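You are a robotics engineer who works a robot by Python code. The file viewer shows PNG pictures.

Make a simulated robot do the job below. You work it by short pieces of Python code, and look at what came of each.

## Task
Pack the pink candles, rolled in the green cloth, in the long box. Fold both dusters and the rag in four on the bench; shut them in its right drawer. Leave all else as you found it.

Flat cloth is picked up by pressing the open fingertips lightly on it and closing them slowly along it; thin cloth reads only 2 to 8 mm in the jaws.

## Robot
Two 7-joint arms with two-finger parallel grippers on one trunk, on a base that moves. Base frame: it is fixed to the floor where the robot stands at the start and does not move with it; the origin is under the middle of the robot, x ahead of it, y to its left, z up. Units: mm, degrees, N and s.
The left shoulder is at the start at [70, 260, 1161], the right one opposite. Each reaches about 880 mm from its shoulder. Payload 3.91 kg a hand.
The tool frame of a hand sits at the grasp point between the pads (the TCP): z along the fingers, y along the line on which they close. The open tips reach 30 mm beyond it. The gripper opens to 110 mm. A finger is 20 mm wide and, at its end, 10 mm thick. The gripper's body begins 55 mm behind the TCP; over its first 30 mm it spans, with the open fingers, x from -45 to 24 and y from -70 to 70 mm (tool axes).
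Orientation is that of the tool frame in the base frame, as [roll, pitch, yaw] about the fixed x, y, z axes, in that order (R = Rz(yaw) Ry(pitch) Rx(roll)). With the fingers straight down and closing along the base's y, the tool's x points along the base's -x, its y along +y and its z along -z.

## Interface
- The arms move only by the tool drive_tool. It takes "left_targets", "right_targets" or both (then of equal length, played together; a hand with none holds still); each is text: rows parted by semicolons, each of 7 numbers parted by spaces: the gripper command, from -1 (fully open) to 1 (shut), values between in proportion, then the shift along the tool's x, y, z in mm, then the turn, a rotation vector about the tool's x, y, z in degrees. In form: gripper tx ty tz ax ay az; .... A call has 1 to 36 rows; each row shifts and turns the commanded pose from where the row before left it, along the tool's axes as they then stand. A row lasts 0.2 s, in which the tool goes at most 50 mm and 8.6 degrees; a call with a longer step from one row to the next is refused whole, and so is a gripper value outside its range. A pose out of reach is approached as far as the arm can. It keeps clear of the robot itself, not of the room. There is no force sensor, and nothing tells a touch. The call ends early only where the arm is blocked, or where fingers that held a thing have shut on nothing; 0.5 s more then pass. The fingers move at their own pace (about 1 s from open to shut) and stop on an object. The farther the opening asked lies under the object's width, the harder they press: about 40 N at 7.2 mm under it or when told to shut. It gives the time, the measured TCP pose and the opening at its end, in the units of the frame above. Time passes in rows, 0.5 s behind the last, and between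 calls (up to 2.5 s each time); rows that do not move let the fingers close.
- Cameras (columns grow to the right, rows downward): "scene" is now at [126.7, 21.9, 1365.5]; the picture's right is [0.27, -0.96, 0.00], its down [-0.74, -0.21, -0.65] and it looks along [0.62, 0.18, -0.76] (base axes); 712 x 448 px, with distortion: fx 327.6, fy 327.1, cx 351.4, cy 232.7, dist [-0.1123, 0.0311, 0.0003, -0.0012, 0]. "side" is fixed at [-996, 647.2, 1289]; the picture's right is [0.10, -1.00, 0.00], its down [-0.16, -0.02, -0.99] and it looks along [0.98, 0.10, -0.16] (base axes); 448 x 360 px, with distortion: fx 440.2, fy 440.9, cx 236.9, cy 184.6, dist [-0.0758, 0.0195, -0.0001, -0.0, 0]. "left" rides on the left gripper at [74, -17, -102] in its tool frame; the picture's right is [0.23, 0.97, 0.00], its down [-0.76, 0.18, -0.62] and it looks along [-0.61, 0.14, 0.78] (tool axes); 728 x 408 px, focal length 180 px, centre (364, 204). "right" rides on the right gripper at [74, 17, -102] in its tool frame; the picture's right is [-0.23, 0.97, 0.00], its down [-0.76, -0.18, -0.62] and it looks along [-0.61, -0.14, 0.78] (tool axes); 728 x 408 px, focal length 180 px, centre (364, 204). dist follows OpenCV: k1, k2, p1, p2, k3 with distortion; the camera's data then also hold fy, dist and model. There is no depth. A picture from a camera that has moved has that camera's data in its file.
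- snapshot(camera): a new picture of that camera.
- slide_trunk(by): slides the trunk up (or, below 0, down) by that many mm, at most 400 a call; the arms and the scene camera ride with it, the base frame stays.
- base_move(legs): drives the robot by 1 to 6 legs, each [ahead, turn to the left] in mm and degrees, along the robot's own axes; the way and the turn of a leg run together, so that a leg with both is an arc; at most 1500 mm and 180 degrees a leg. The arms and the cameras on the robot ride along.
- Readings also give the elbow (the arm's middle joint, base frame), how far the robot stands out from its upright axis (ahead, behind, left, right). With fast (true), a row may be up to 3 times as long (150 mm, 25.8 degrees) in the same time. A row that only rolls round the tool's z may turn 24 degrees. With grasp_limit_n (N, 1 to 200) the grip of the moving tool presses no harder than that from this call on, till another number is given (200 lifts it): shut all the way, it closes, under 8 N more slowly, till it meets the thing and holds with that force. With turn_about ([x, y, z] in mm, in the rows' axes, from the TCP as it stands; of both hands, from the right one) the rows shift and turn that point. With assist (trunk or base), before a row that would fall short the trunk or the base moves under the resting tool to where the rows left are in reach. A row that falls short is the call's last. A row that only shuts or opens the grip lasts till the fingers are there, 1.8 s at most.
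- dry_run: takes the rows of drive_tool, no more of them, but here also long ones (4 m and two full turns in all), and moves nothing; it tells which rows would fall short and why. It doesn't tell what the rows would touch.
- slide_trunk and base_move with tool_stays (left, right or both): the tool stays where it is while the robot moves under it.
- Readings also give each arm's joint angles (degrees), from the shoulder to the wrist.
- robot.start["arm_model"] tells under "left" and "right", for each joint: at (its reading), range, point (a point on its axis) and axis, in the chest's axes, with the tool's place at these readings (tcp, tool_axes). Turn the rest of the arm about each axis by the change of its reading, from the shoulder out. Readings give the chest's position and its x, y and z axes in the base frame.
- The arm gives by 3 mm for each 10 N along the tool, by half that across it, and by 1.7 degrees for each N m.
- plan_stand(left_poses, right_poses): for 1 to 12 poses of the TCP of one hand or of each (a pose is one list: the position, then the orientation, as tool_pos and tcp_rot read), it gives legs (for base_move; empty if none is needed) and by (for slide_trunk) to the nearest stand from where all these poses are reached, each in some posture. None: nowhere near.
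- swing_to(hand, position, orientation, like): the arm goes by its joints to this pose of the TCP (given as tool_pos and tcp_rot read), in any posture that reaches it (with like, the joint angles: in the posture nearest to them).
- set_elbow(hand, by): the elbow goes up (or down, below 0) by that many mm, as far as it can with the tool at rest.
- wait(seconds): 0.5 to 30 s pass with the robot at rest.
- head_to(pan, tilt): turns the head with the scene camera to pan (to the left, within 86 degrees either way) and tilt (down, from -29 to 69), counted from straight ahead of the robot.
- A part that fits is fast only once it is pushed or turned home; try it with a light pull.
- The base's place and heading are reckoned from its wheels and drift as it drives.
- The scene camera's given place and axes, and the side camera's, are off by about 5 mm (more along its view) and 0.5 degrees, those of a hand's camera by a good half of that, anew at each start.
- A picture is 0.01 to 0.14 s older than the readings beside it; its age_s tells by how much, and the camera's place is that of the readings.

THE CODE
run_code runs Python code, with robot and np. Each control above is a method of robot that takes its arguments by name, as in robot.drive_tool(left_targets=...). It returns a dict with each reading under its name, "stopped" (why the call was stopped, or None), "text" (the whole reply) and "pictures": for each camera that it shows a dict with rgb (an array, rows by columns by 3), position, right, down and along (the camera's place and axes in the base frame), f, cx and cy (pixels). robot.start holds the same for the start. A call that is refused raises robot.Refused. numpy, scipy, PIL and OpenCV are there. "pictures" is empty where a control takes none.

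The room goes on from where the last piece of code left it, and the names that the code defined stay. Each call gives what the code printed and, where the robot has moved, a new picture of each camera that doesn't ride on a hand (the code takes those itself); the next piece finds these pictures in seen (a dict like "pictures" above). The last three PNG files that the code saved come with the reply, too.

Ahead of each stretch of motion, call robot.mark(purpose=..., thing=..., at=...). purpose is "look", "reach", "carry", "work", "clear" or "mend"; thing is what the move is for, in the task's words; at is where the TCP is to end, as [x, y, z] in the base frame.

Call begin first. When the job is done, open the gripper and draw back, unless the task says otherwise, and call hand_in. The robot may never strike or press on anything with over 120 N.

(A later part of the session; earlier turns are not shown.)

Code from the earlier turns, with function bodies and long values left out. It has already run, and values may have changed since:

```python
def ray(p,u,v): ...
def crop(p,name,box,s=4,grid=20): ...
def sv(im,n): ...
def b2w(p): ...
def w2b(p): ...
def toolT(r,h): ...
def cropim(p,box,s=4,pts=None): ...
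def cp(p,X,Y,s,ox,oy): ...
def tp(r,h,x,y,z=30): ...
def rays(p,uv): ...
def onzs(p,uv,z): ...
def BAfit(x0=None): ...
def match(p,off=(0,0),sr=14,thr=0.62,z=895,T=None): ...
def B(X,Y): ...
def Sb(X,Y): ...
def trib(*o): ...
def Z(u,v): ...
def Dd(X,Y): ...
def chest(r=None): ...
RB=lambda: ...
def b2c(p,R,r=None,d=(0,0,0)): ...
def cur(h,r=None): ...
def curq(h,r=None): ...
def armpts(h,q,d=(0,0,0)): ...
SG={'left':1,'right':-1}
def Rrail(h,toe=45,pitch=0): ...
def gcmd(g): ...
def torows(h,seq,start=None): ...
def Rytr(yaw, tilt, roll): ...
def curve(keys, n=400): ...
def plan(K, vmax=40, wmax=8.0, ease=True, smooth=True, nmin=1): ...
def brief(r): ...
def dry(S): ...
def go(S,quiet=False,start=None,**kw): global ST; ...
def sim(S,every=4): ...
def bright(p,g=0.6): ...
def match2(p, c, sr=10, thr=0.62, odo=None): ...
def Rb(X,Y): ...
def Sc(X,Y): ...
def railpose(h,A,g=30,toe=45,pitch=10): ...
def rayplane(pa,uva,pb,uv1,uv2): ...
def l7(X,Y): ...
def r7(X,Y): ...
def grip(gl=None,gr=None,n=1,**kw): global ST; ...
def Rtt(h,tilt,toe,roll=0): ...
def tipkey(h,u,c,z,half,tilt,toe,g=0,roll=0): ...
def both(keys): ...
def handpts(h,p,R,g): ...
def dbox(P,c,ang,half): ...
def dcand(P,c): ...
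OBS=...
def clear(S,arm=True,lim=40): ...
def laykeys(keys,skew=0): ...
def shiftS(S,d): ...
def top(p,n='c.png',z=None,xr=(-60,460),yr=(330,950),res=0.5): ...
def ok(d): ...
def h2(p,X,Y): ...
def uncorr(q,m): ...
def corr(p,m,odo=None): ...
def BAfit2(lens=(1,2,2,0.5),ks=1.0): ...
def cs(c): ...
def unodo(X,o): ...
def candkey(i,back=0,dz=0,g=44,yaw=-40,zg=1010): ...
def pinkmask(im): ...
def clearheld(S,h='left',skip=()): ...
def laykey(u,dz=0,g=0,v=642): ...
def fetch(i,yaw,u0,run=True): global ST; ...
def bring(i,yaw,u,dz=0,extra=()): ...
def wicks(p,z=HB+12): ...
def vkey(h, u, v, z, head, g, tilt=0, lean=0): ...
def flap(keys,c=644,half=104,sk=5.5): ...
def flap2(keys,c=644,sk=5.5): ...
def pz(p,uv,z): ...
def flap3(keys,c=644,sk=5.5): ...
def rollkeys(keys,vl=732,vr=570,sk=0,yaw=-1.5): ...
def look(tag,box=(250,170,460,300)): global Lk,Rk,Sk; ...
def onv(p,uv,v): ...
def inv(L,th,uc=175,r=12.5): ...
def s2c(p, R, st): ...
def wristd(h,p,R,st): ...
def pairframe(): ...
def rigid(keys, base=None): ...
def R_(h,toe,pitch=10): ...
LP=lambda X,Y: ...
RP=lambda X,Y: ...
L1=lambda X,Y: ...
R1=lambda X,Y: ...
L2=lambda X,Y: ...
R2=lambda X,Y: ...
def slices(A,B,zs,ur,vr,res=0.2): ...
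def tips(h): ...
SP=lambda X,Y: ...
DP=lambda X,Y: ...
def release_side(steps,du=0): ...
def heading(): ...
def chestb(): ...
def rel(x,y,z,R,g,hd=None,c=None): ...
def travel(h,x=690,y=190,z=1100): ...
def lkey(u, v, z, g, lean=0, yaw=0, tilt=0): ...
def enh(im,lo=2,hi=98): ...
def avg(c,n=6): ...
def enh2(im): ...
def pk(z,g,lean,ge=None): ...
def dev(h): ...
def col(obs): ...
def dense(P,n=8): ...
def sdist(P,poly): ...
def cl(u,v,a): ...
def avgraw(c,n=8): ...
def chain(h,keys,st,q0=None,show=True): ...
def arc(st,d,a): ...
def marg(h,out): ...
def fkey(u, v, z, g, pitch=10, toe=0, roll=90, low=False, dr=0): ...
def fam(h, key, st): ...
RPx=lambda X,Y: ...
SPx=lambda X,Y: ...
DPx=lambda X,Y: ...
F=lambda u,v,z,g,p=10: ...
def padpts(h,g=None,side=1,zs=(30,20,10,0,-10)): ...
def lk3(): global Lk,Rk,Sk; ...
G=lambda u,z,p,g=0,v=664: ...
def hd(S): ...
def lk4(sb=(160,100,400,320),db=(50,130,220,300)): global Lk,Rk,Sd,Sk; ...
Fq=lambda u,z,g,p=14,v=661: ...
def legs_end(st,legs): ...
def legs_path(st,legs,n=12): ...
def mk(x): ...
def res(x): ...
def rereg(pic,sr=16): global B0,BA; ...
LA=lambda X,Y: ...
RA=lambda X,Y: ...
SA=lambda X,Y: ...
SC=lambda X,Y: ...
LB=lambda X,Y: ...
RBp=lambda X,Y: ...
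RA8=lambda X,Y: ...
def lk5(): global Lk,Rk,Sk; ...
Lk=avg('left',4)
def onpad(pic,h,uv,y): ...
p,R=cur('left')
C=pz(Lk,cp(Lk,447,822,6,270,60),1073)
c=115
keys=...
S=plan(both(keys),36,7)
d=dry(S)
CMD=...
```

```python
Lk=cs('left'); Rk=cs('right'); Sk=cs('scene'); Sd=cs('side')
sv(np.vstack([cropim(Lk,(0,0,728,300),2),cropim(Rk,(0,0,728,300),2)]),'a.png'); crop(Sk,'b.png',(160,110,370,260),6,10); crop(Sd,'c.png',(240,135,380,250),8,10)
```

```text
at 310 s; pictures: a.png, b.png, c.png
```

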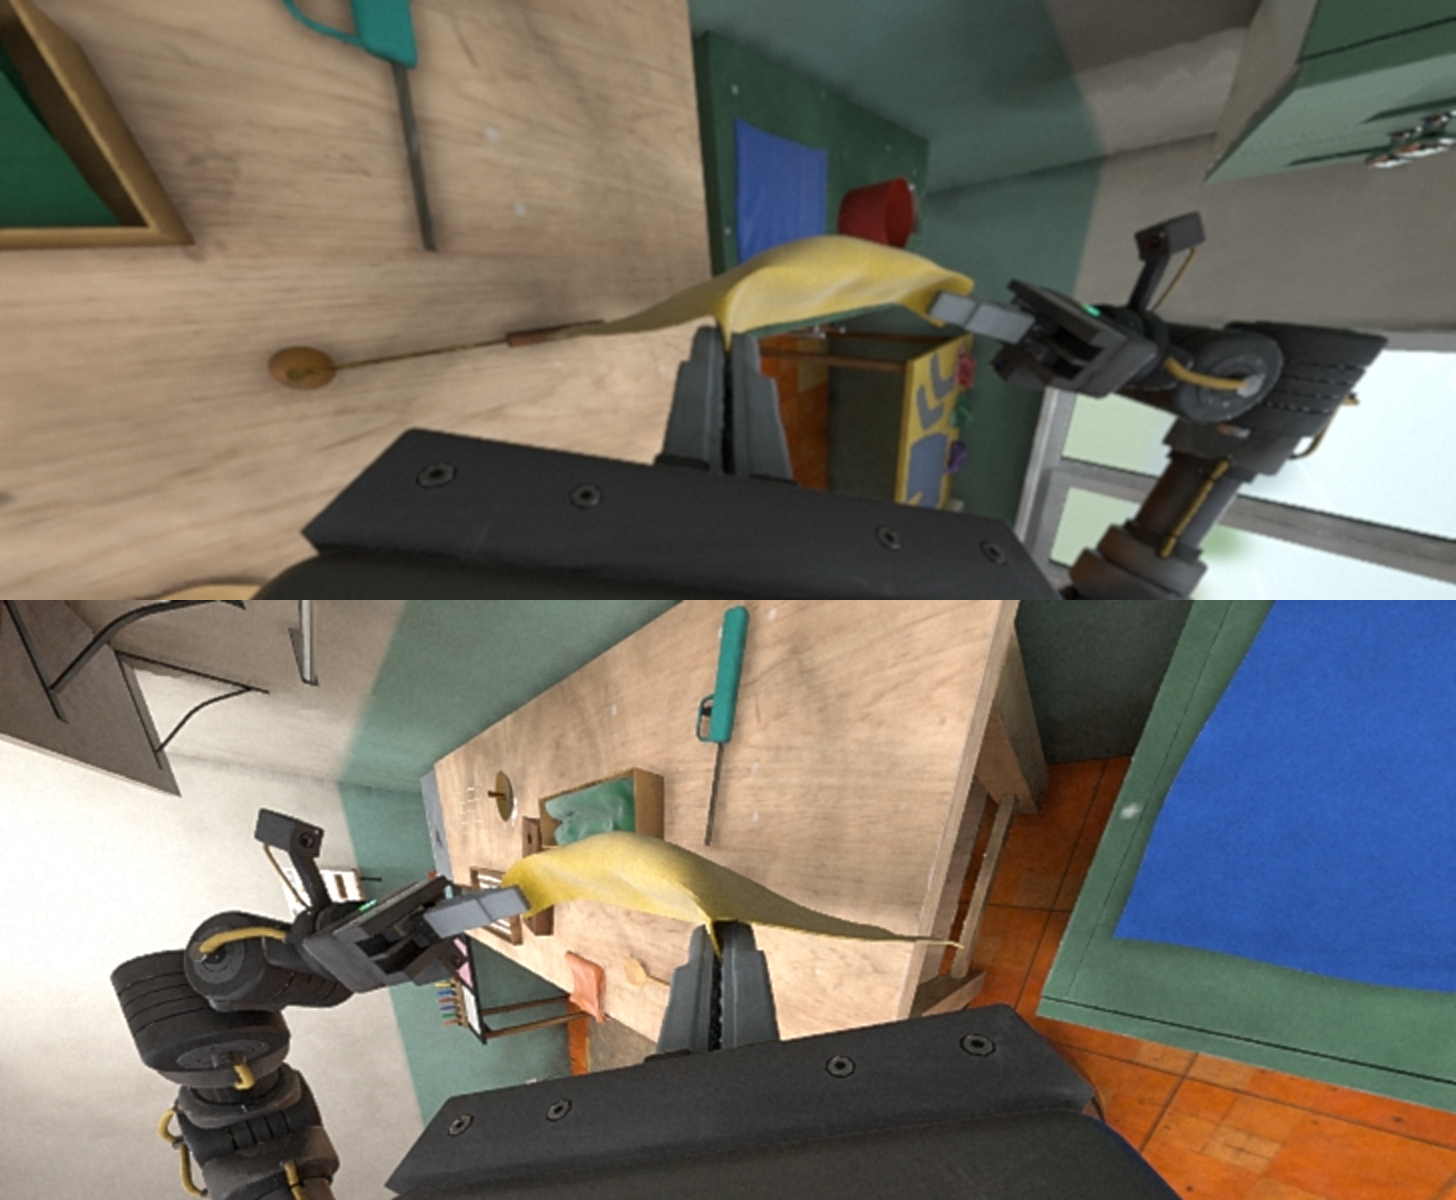

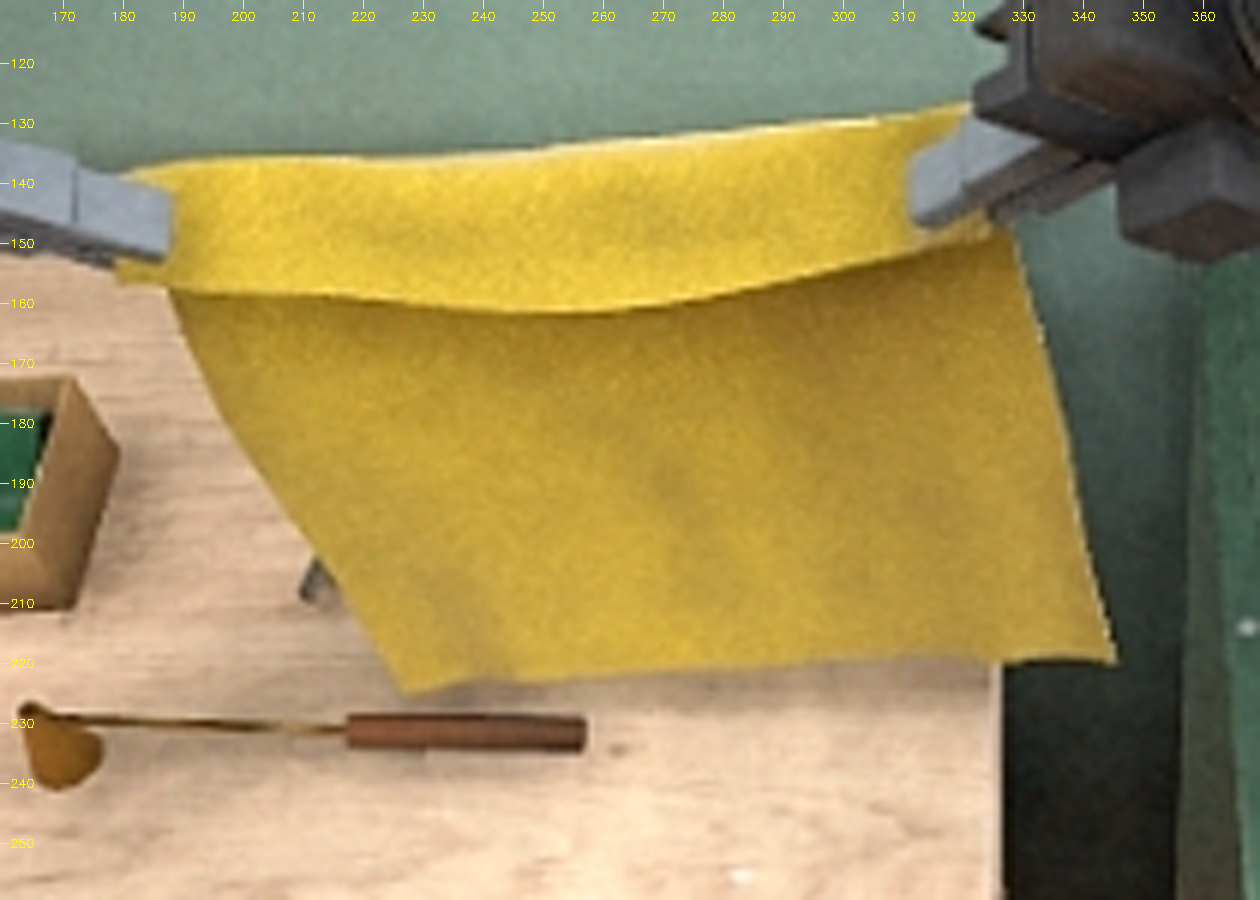

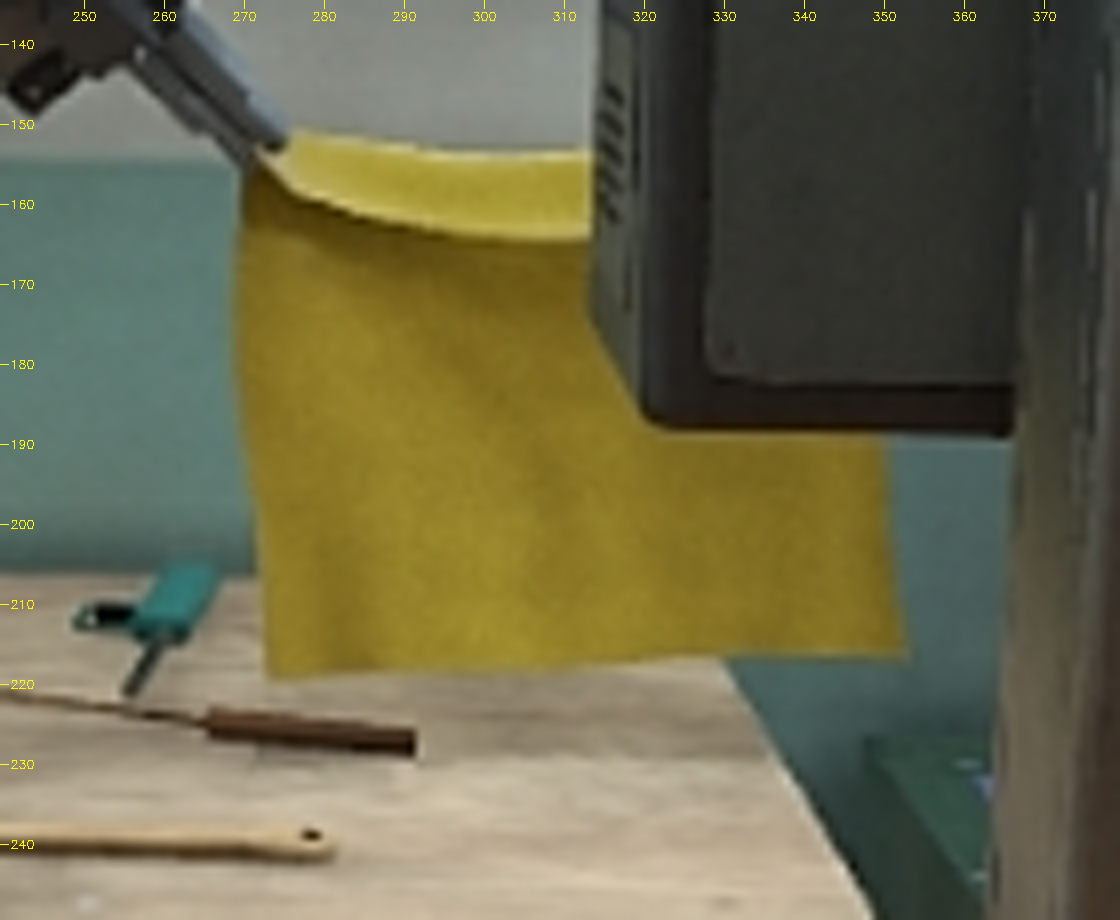

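```python
SP_=lambda X,Y:cp(Sk,X,Y,6,160,110); DP_=lambda X,Y:cp(Sd,X,Y,8,240,135); LP_=lambda X,Y:cp(Lk,X,Y,2,0,0); RP_=lambda X,Y:cp(Rk,X,Y-600,2,0,0)
print('hemL',trib((Sk,*SP_(408,694)),(Lk,*LP_(560,334))),trib((Sk,*SP_(408,694)),(Sd,*DP_(268,680))))
print('hemR',trib((Sk,*SP_(1117,662)),(Rk,*RP_(963,946))),trib((Sk,*SP_(1117,662)),(Sd,*DP_(908,660))))
print(tips('left'),tips('right'))
for h,X,Y in(('left',116,284),('right',990,238)):
    p,R=cur(h); print(h,'held corner in tool',onpad(Sk,h,SP_(X,Y),0))
print('top edge mid',onv(Sk,SP_(560,313),113))
```

```text
hemL (array([268.7, 217.8, 919.4]), [2.4, 2.4]) (array([270.6, 220.4, 913.2]), [1.5, 1.5])
hemR (array([266.7, -44.7, 926.3]), [1.0, 1.0]) (array([264.7, -47. , 927.9]), [1.4, 1.4])
[ 276.5  228.  1139.4] [ 276.1    3.2 1140.4]
left held corner in tool [-19.    0.   19.6]
right held corner in tool [-20.3   0.    6.4]
top edge mid [ 259.  113. 1117.]
at 310 s; pictures: none, as the robot has not moved
```

```python
ims=[]
for i in range(3):
    Sk=cs('scene'); Sd=cs('side'); ims.append(np.hstack([cropim(Sk,(160,115,370,245),3),cropim(Sd,(240,120,380,250),3)]))
sv(np.vstack(ims),'a.png'); Lk=cs('left'); Rk=cs('right'); sv(np.vstack([cropim(Lk,(200,80,560,220),4),cropim(Rk,(200,80,560,220),4)]),'b.png')
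```

```text
at 311 s; pictures: a.png, b.png
```

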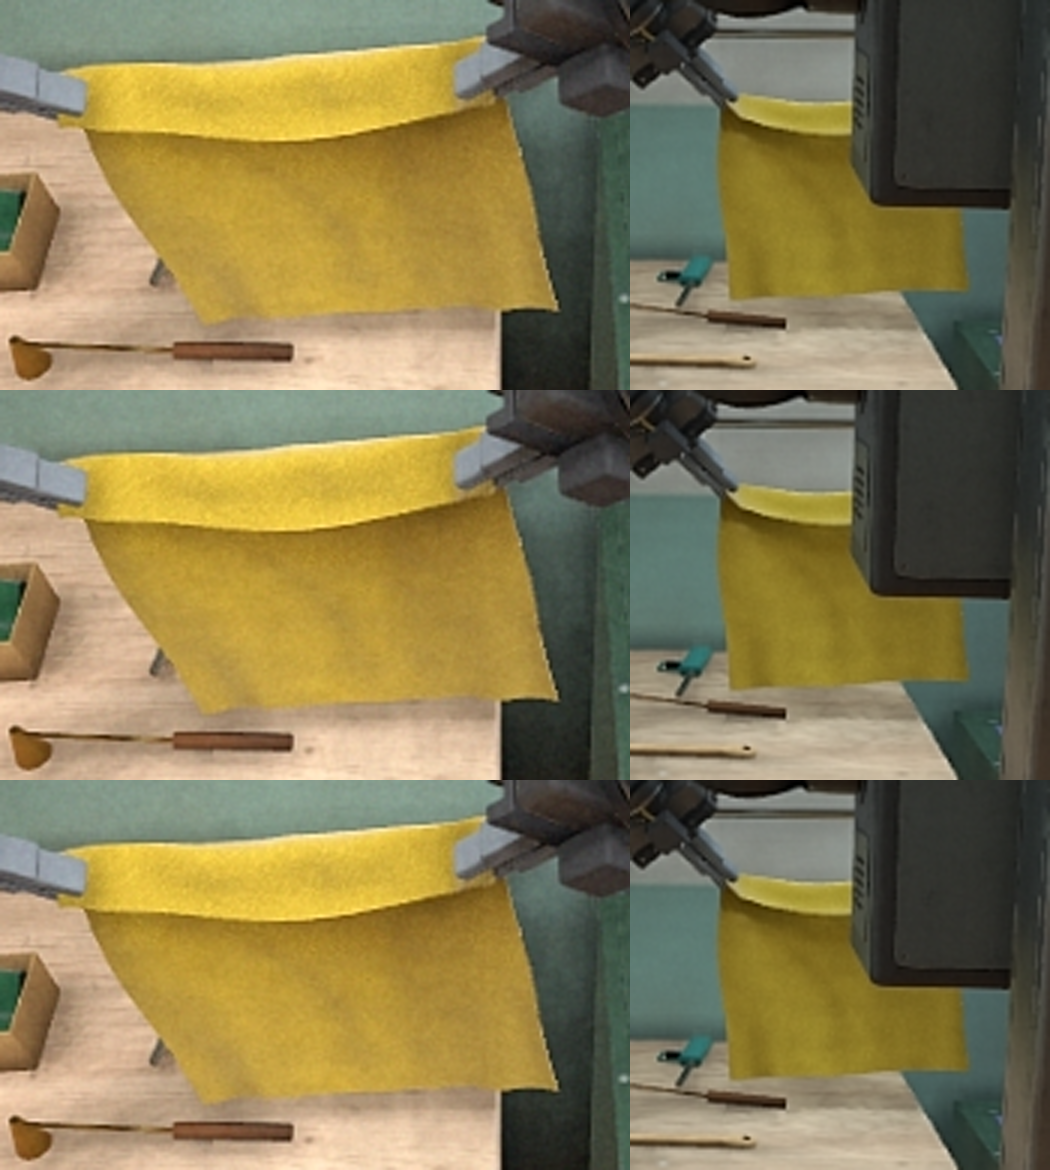

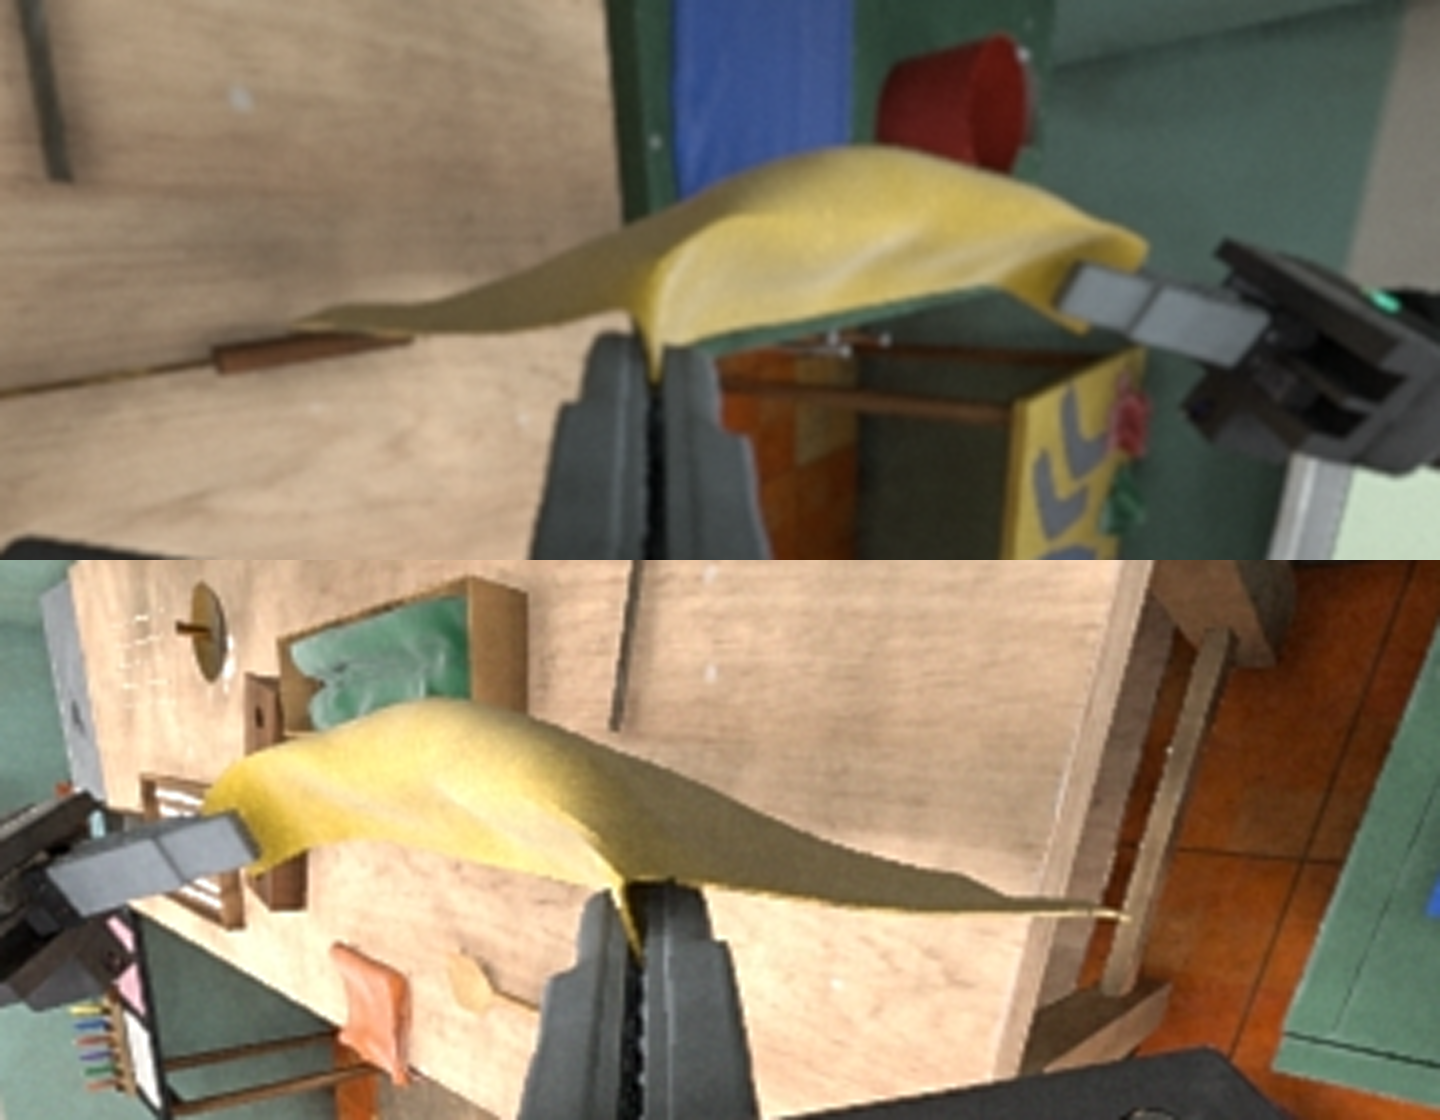

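```python
SP_=lambda X,Y:cp(Sk,X,Y-780,3,160,115)
print(trib((Sk,*SP_(203,1103)),(Lk,*cp(Lk,290,322,4,200,80))),trib((Sk,*SP_(559,1090)),(Rk,*cp(Rk,1133,918-560,4,200,80))))
def both2(keys):
    # (u,c,z,half,tilt,toe,dz,du): dz, du = left minus right
    return {h:[tipkey(h,k[0]+SG[h]*k[7]/2,k[1],k[2]+SG[h]*k[6]/2,k[3],k[4],k[5]) for k in keys] for h in SG}
keys=[(284,125,1126,112,64,42,10,0),(288,127,1106,112,64,42,10,0),(302,127,1092,112,65,42,10,0),(336,126,1061,112,66,42,9,0)]
S=plan(both2(keys),14,6); d=dry(S); clear(S,lim=60)
if ok(d['text']):
    robot.mark(purpose='work',thing='yellow duster (first fold)',at=b2w([320,250,915]).tolist())
    go(S,start=CMD); CMD={h:S[h][-1][:2] for h in S}
    Lk=avg('left',2); Rk=avg('right',2); Sk=avg('scene',2)
    sv(np.vstack([cropim(Lk,(100,0,600,250),3),cropim(Rk,(130,0,630,250),3)]),'a.png'); top(Sk,'b.png',z=881,xr=(200,560),yr=(-100,320),res=0.4)
```

```text
(array([281.3, 224.1, 912.1]), [1.0, 1.0]) (array([272.1, -45.4, 926.2]), [0.8, 0.8])
9 rows: every row is in reach
left {} ikerr 0.0 qmin [ 101.   59. -117.   97.  -35.   17.  -50.] qmax [ 112.   67. -114.  113.  -27.   22.  -44.]
right {} ikerr 0.0 qmin [  93.   18. -106.   92.  -34.  -11.  -27.] qmax [ 101.   22. -102.  109.  -28.   -4.  -16.]
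left [ 327.   257.7 1085.4] z [ 30. -67. -68.] x [91. -0. 41.] gap 2.0 q [ 100.   59. -115.   97.  -28.   22.  -50.] elb [  31.  528. 1336.]
right [ 326.9   -6.1 1077.7] z [ 30.  67. -68.] x [91.  0. 41.] gap 2.0 q [  92.   18. -105.   92.  -29.   -4.  -28.] elb [ 153. -392. 1317.]
t 313.6 stopped None chest [-275.2  -30.9 1310.8]
at 314 s; pictures: scene, side, a.png, b.png
```

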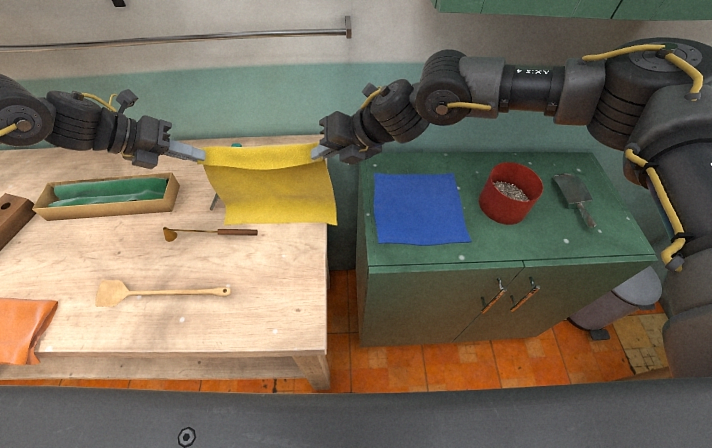

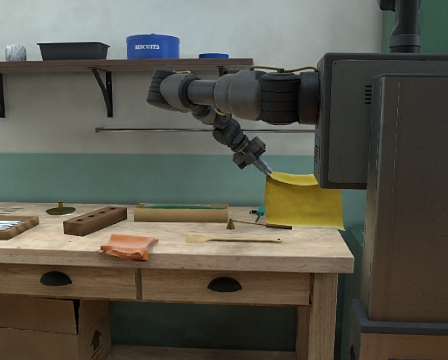

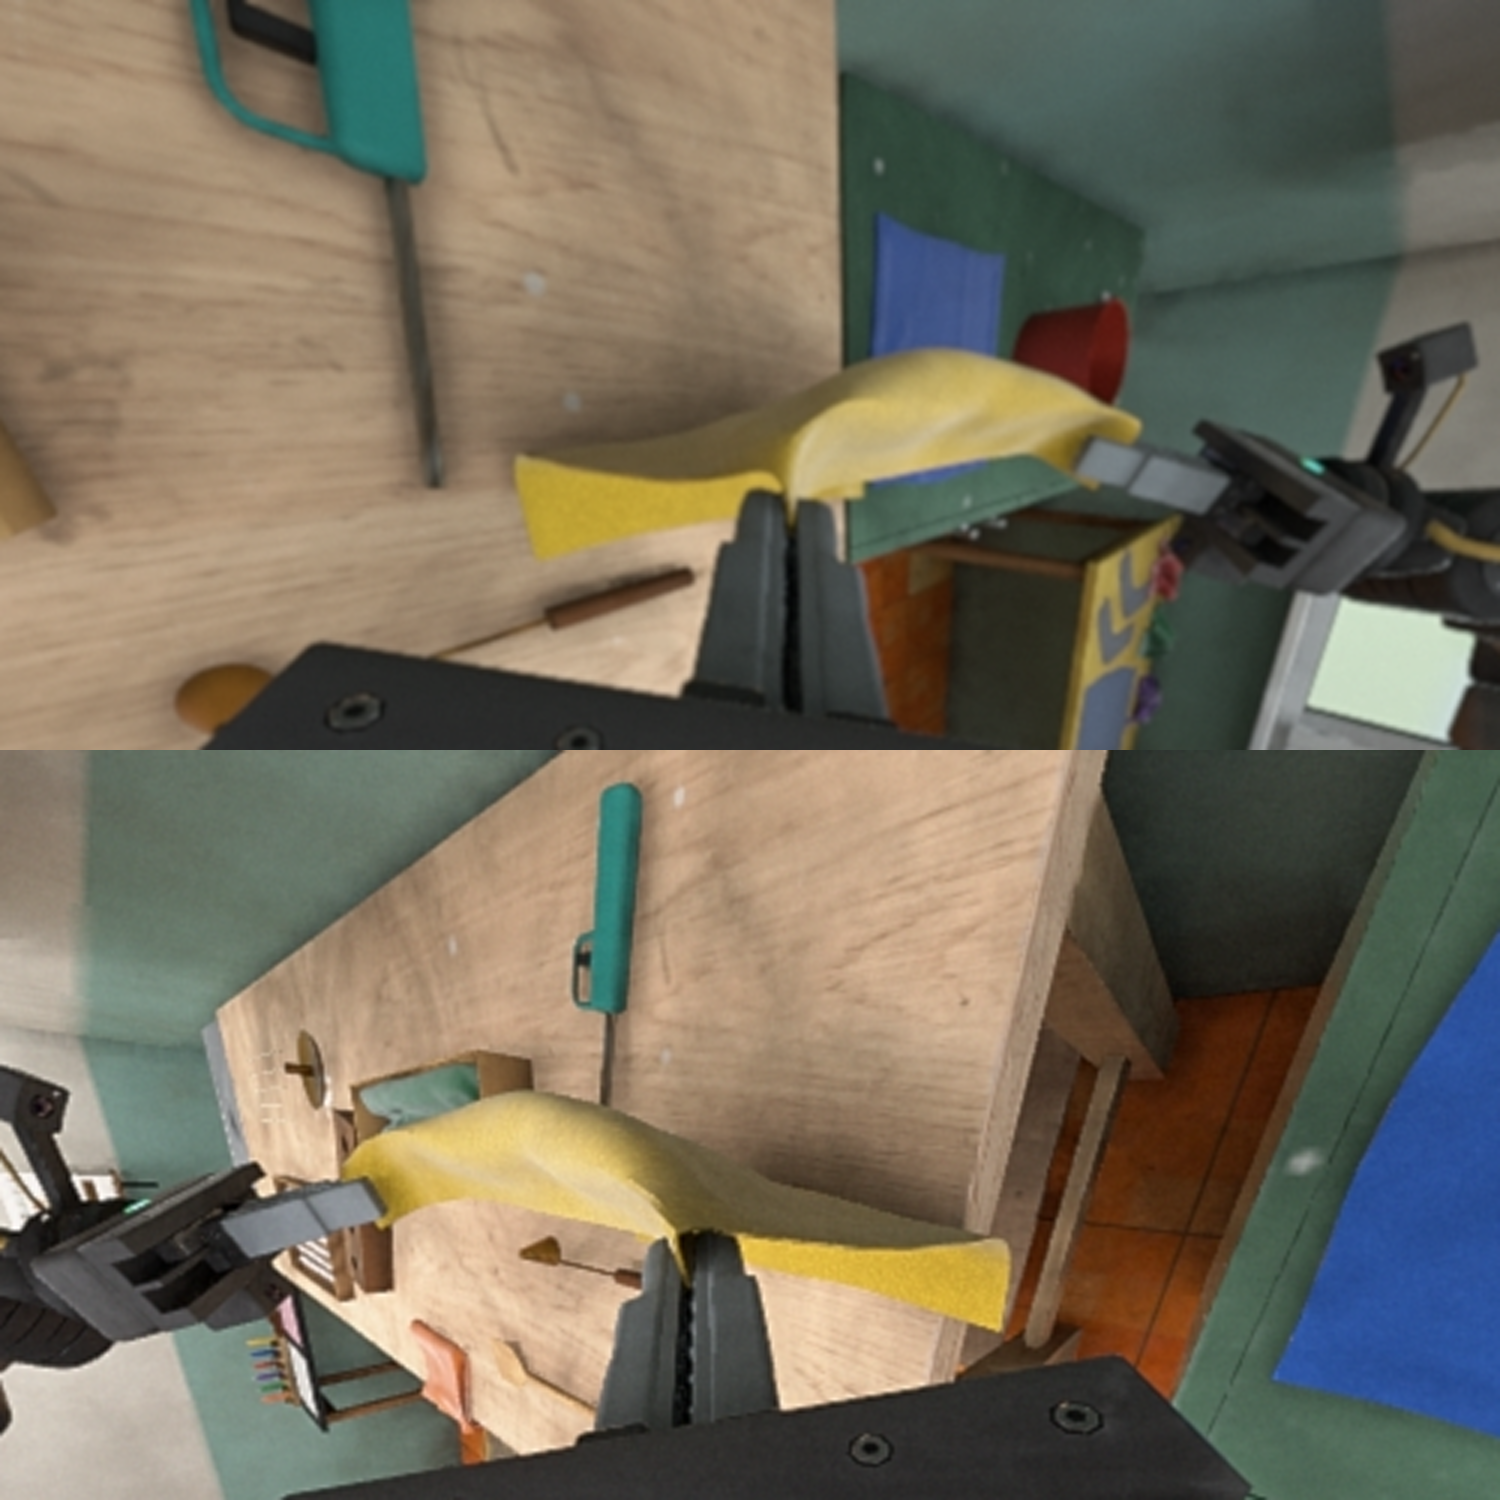

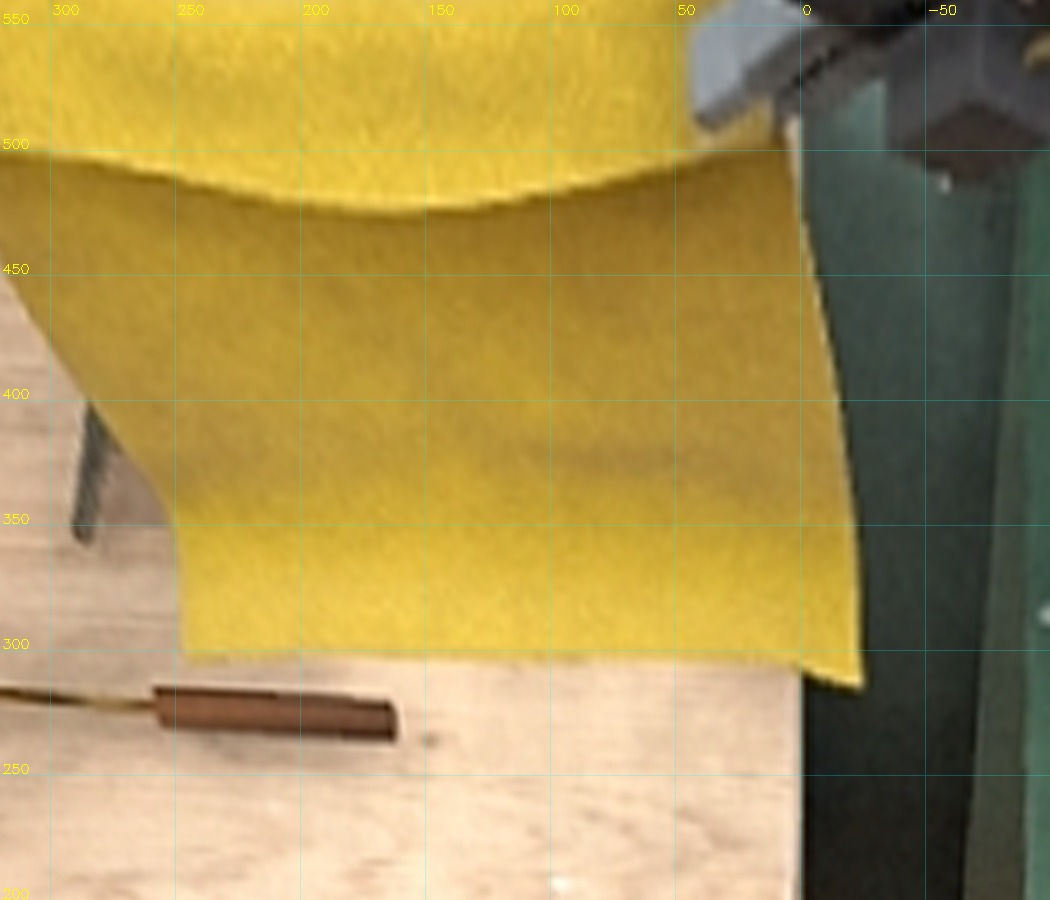

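```python
keys=[(386,124,1013,113,67,42,7,0),(428,122,971,113,69,42,5,0),(398,120,961,114,74,40,4,0),(360,118,933,114,80,38,2,0),(332,117,908,115,85,36,0,0)]
S=plan(both2(keys),22,6); d=dry(S); clear(S,lim=60)
if ok(d['text']):
    go(S,start=CMD); CMD={h:S[h][-1][:2] for h in S}
    Lk=avg('left',2); Rk=avg('right',2); Sk=avg('scene',3)
    sv(np.vstack([cropim(Lk,(100,0,600,250),3),cropim(Rk,(130,0,630,250),3)]),'a.png'); top(Sk,'b.png',z=881,xr=(200,560),yr=(-100,320),res=0.4)
```

```text
13 rows: every row is in reach
left {'box': (49.6, 12), 'bench': (21.4, 12), 'snuffer': (20.4, 12)} ikerr 0.0 qmin [  86.   41. -120.   63.  -30.   23.  -54.] qmax [  99.   57. -115.   94.  -22.   37.  -47.]
right {'bench': (22.3, 12), 'upper': (51.9, 3)} ikerr 0.0 qmin [  81.    6. -110.   56.  -33.   -3.  -39.] qmax [  91.   17. -105.   90.  -24.   17.  -29.]
left [329.7 249.3 931.7] z [  7. -59. -81.] x [100.   0.   9.] gap 2.0 q [  87.   43. -121.   76.  -29.   30.  -46.] elb [ 101.  458. 1277.]
right [329.5 -16.4 932.9] z [  7.  58. -81.] x [100.   0.   9.] gap 2.0 q [  81.    9. -110.   68.  -34.   14.  -29.] elb [ 158. -332. 1241.]
t 317.0 stopped None chest [-275.2  -31.1 1310.2]
at 317 s; pictures: scene, side, a.png, b.png
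```

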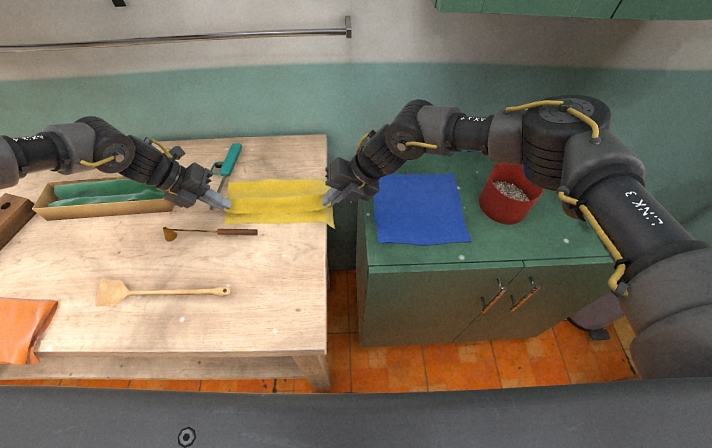

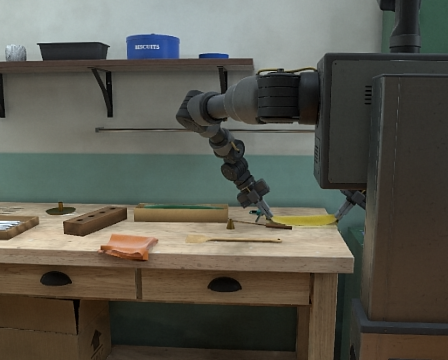

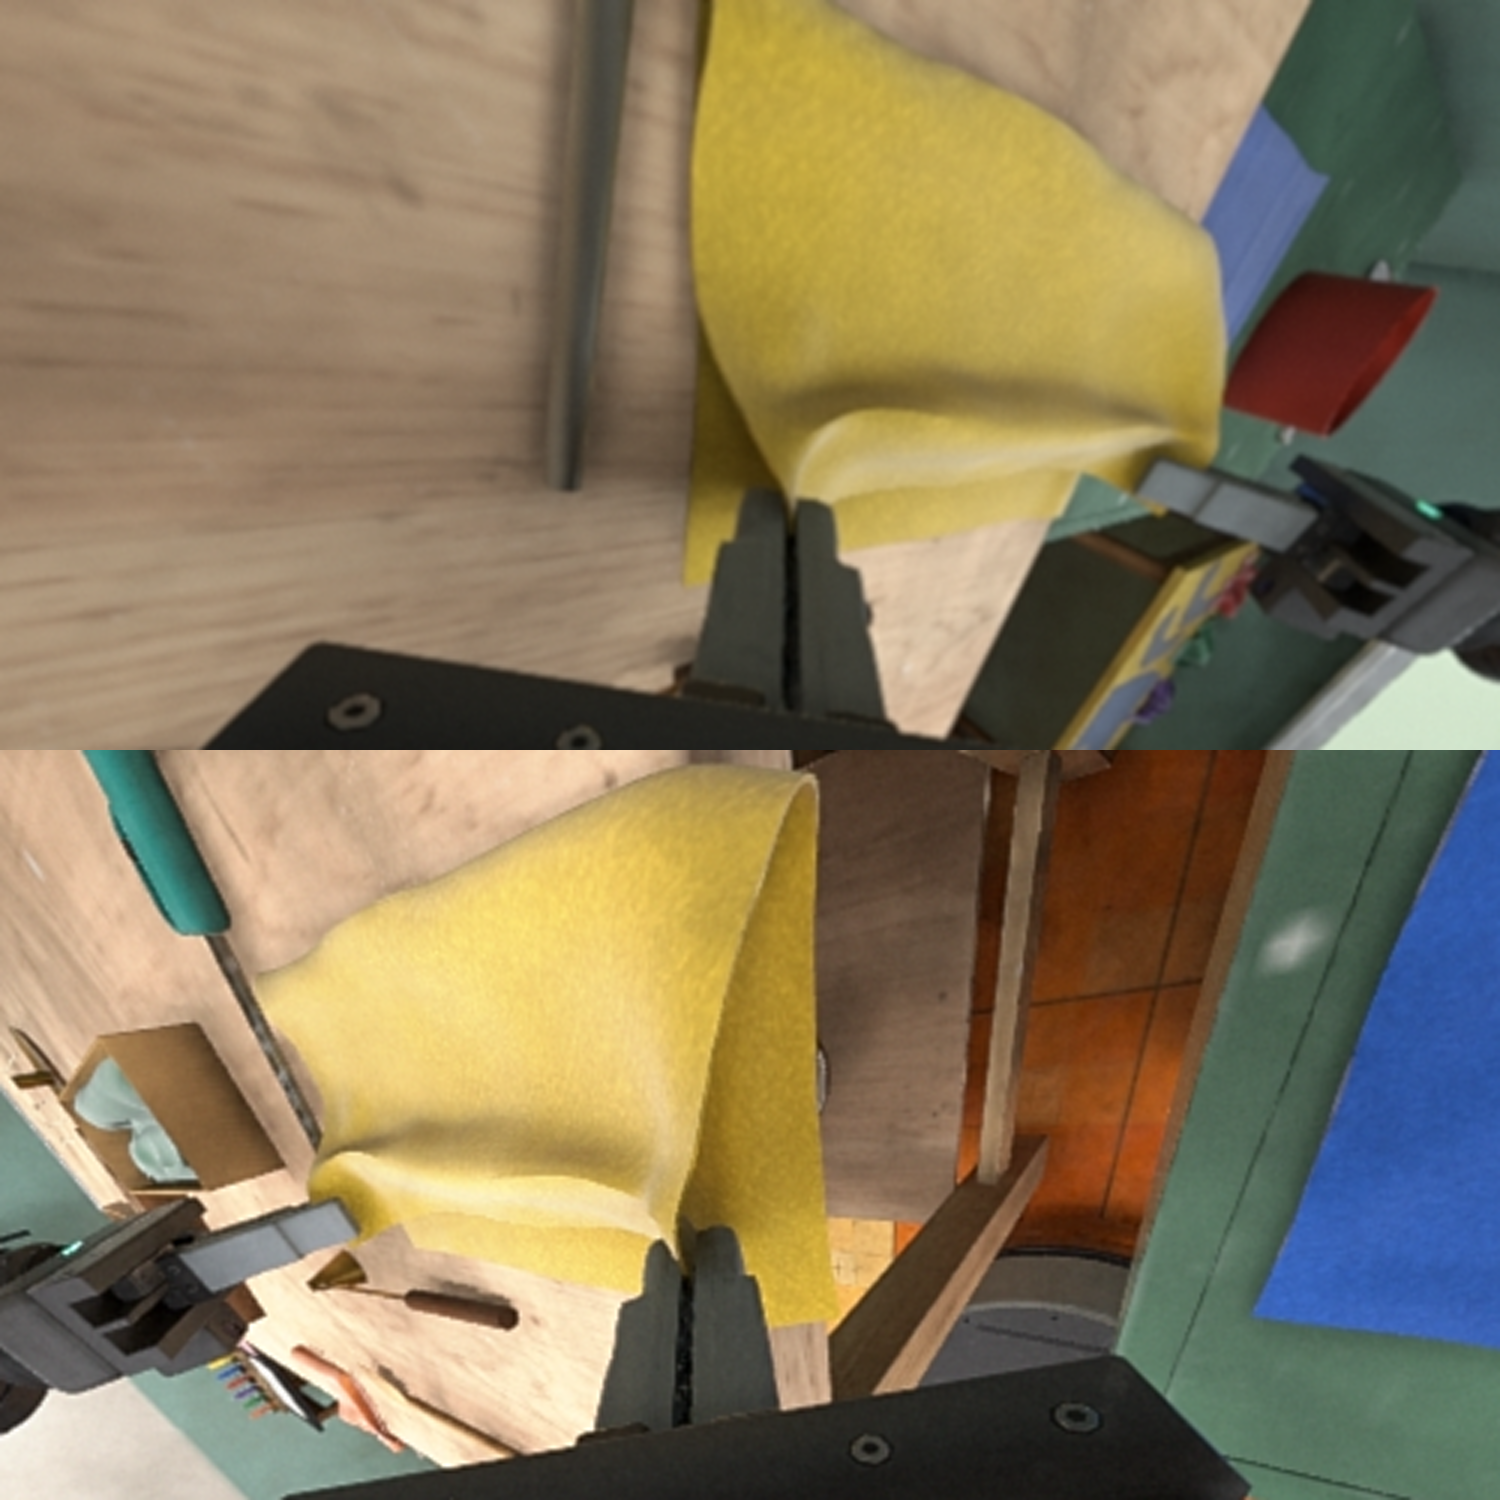

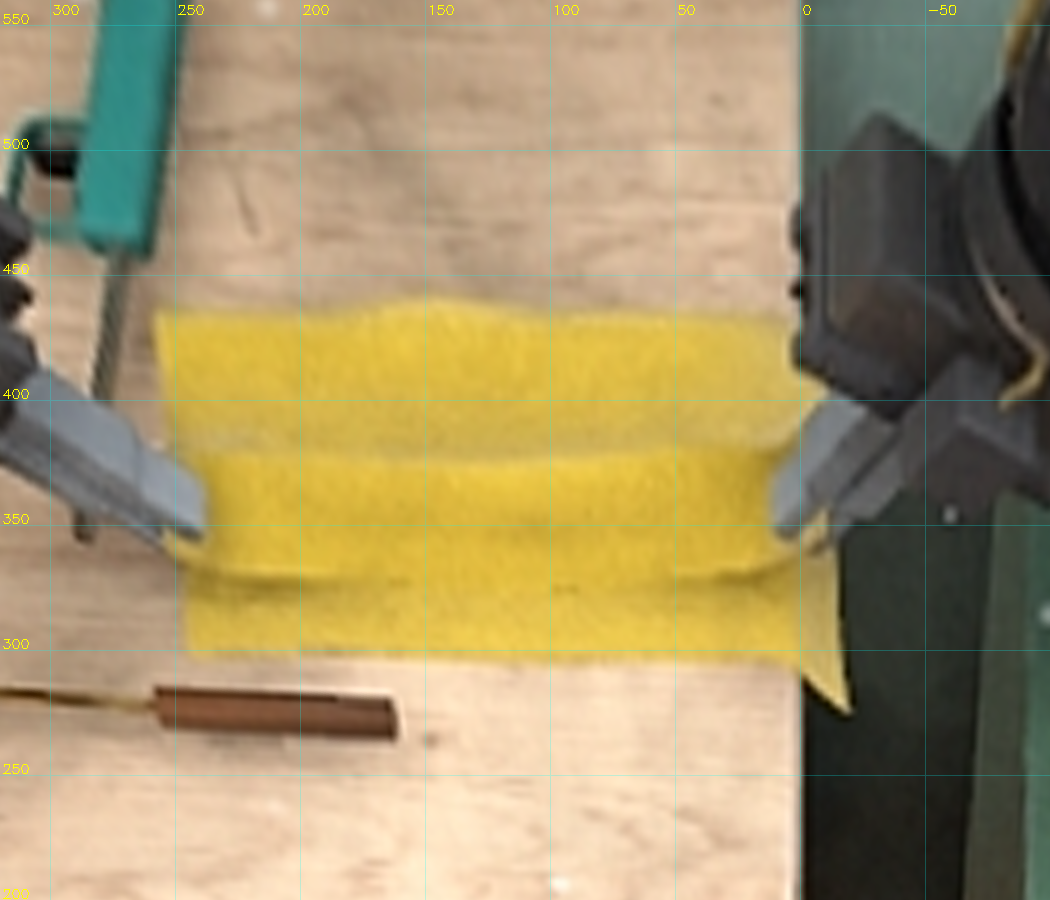

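```python
S1=plan(both2([(320,117,899,115,86,35,0,0),(310,117,894,115,87,34,0,0)]),10,4)
go(S1,start=CMD,quiet=True); CMD={h:S1[h][-1][:2] for h in S1}
def release2(steps):
    S={}
    for h in SG:
        p,R=CMD[h]; n=R[:,1]*np.sign(R[2,1])
        S[h]=[(p+n*(g-2)/2+np.array([0,SG[h]*o,dz]),R,g) for o,dz,g in steps[h]]
    return S
S=release2({'left':[(0,-1,10),(0,-1,17),(2,-1,17),(8,-1,17),(16,0,17),(24,3,17),(30,12,17),(34,28,17)],
            'right':[(0,-1,10),(0,-1,17),(2,-1,17),(10,-1,17),(21,-2,17),(33,-3,17),(45,-2,17),(56,2,17)]})
clear(S,lim=40)
Lk=avg('left',2); Rk=avg('right',2); Sk=avg('scene',3)
sv(np.vstack([cropim(Lk,(100,0,600,250),3),cropim(Rk,(130,0,630,250),3)]),'a.png'); top(Sk,'b.png',z=881,xr=(200,560),yr=(-100,320),res=0.4)
```

```text
left {'box': (36.8, 6), 'bench': (6.5, 3), 'snuffer': (3.8, 0)} ikerr 0.0 qmin [  86.   44. -123.   79.  -33.   27.  -47.] qmax [  91.   47. -122.   81.  -30.   30.  -44.]
right {'bench': (9.6, 0)} ikerr 0.0 qmin [  81.    8. -112.   70.  -34.   12.  -28.] qmax [  82.   15. -111.   76.  -34.   13.  -25.]
at 318 s; pictures: scene, side, a.png, b.png
```

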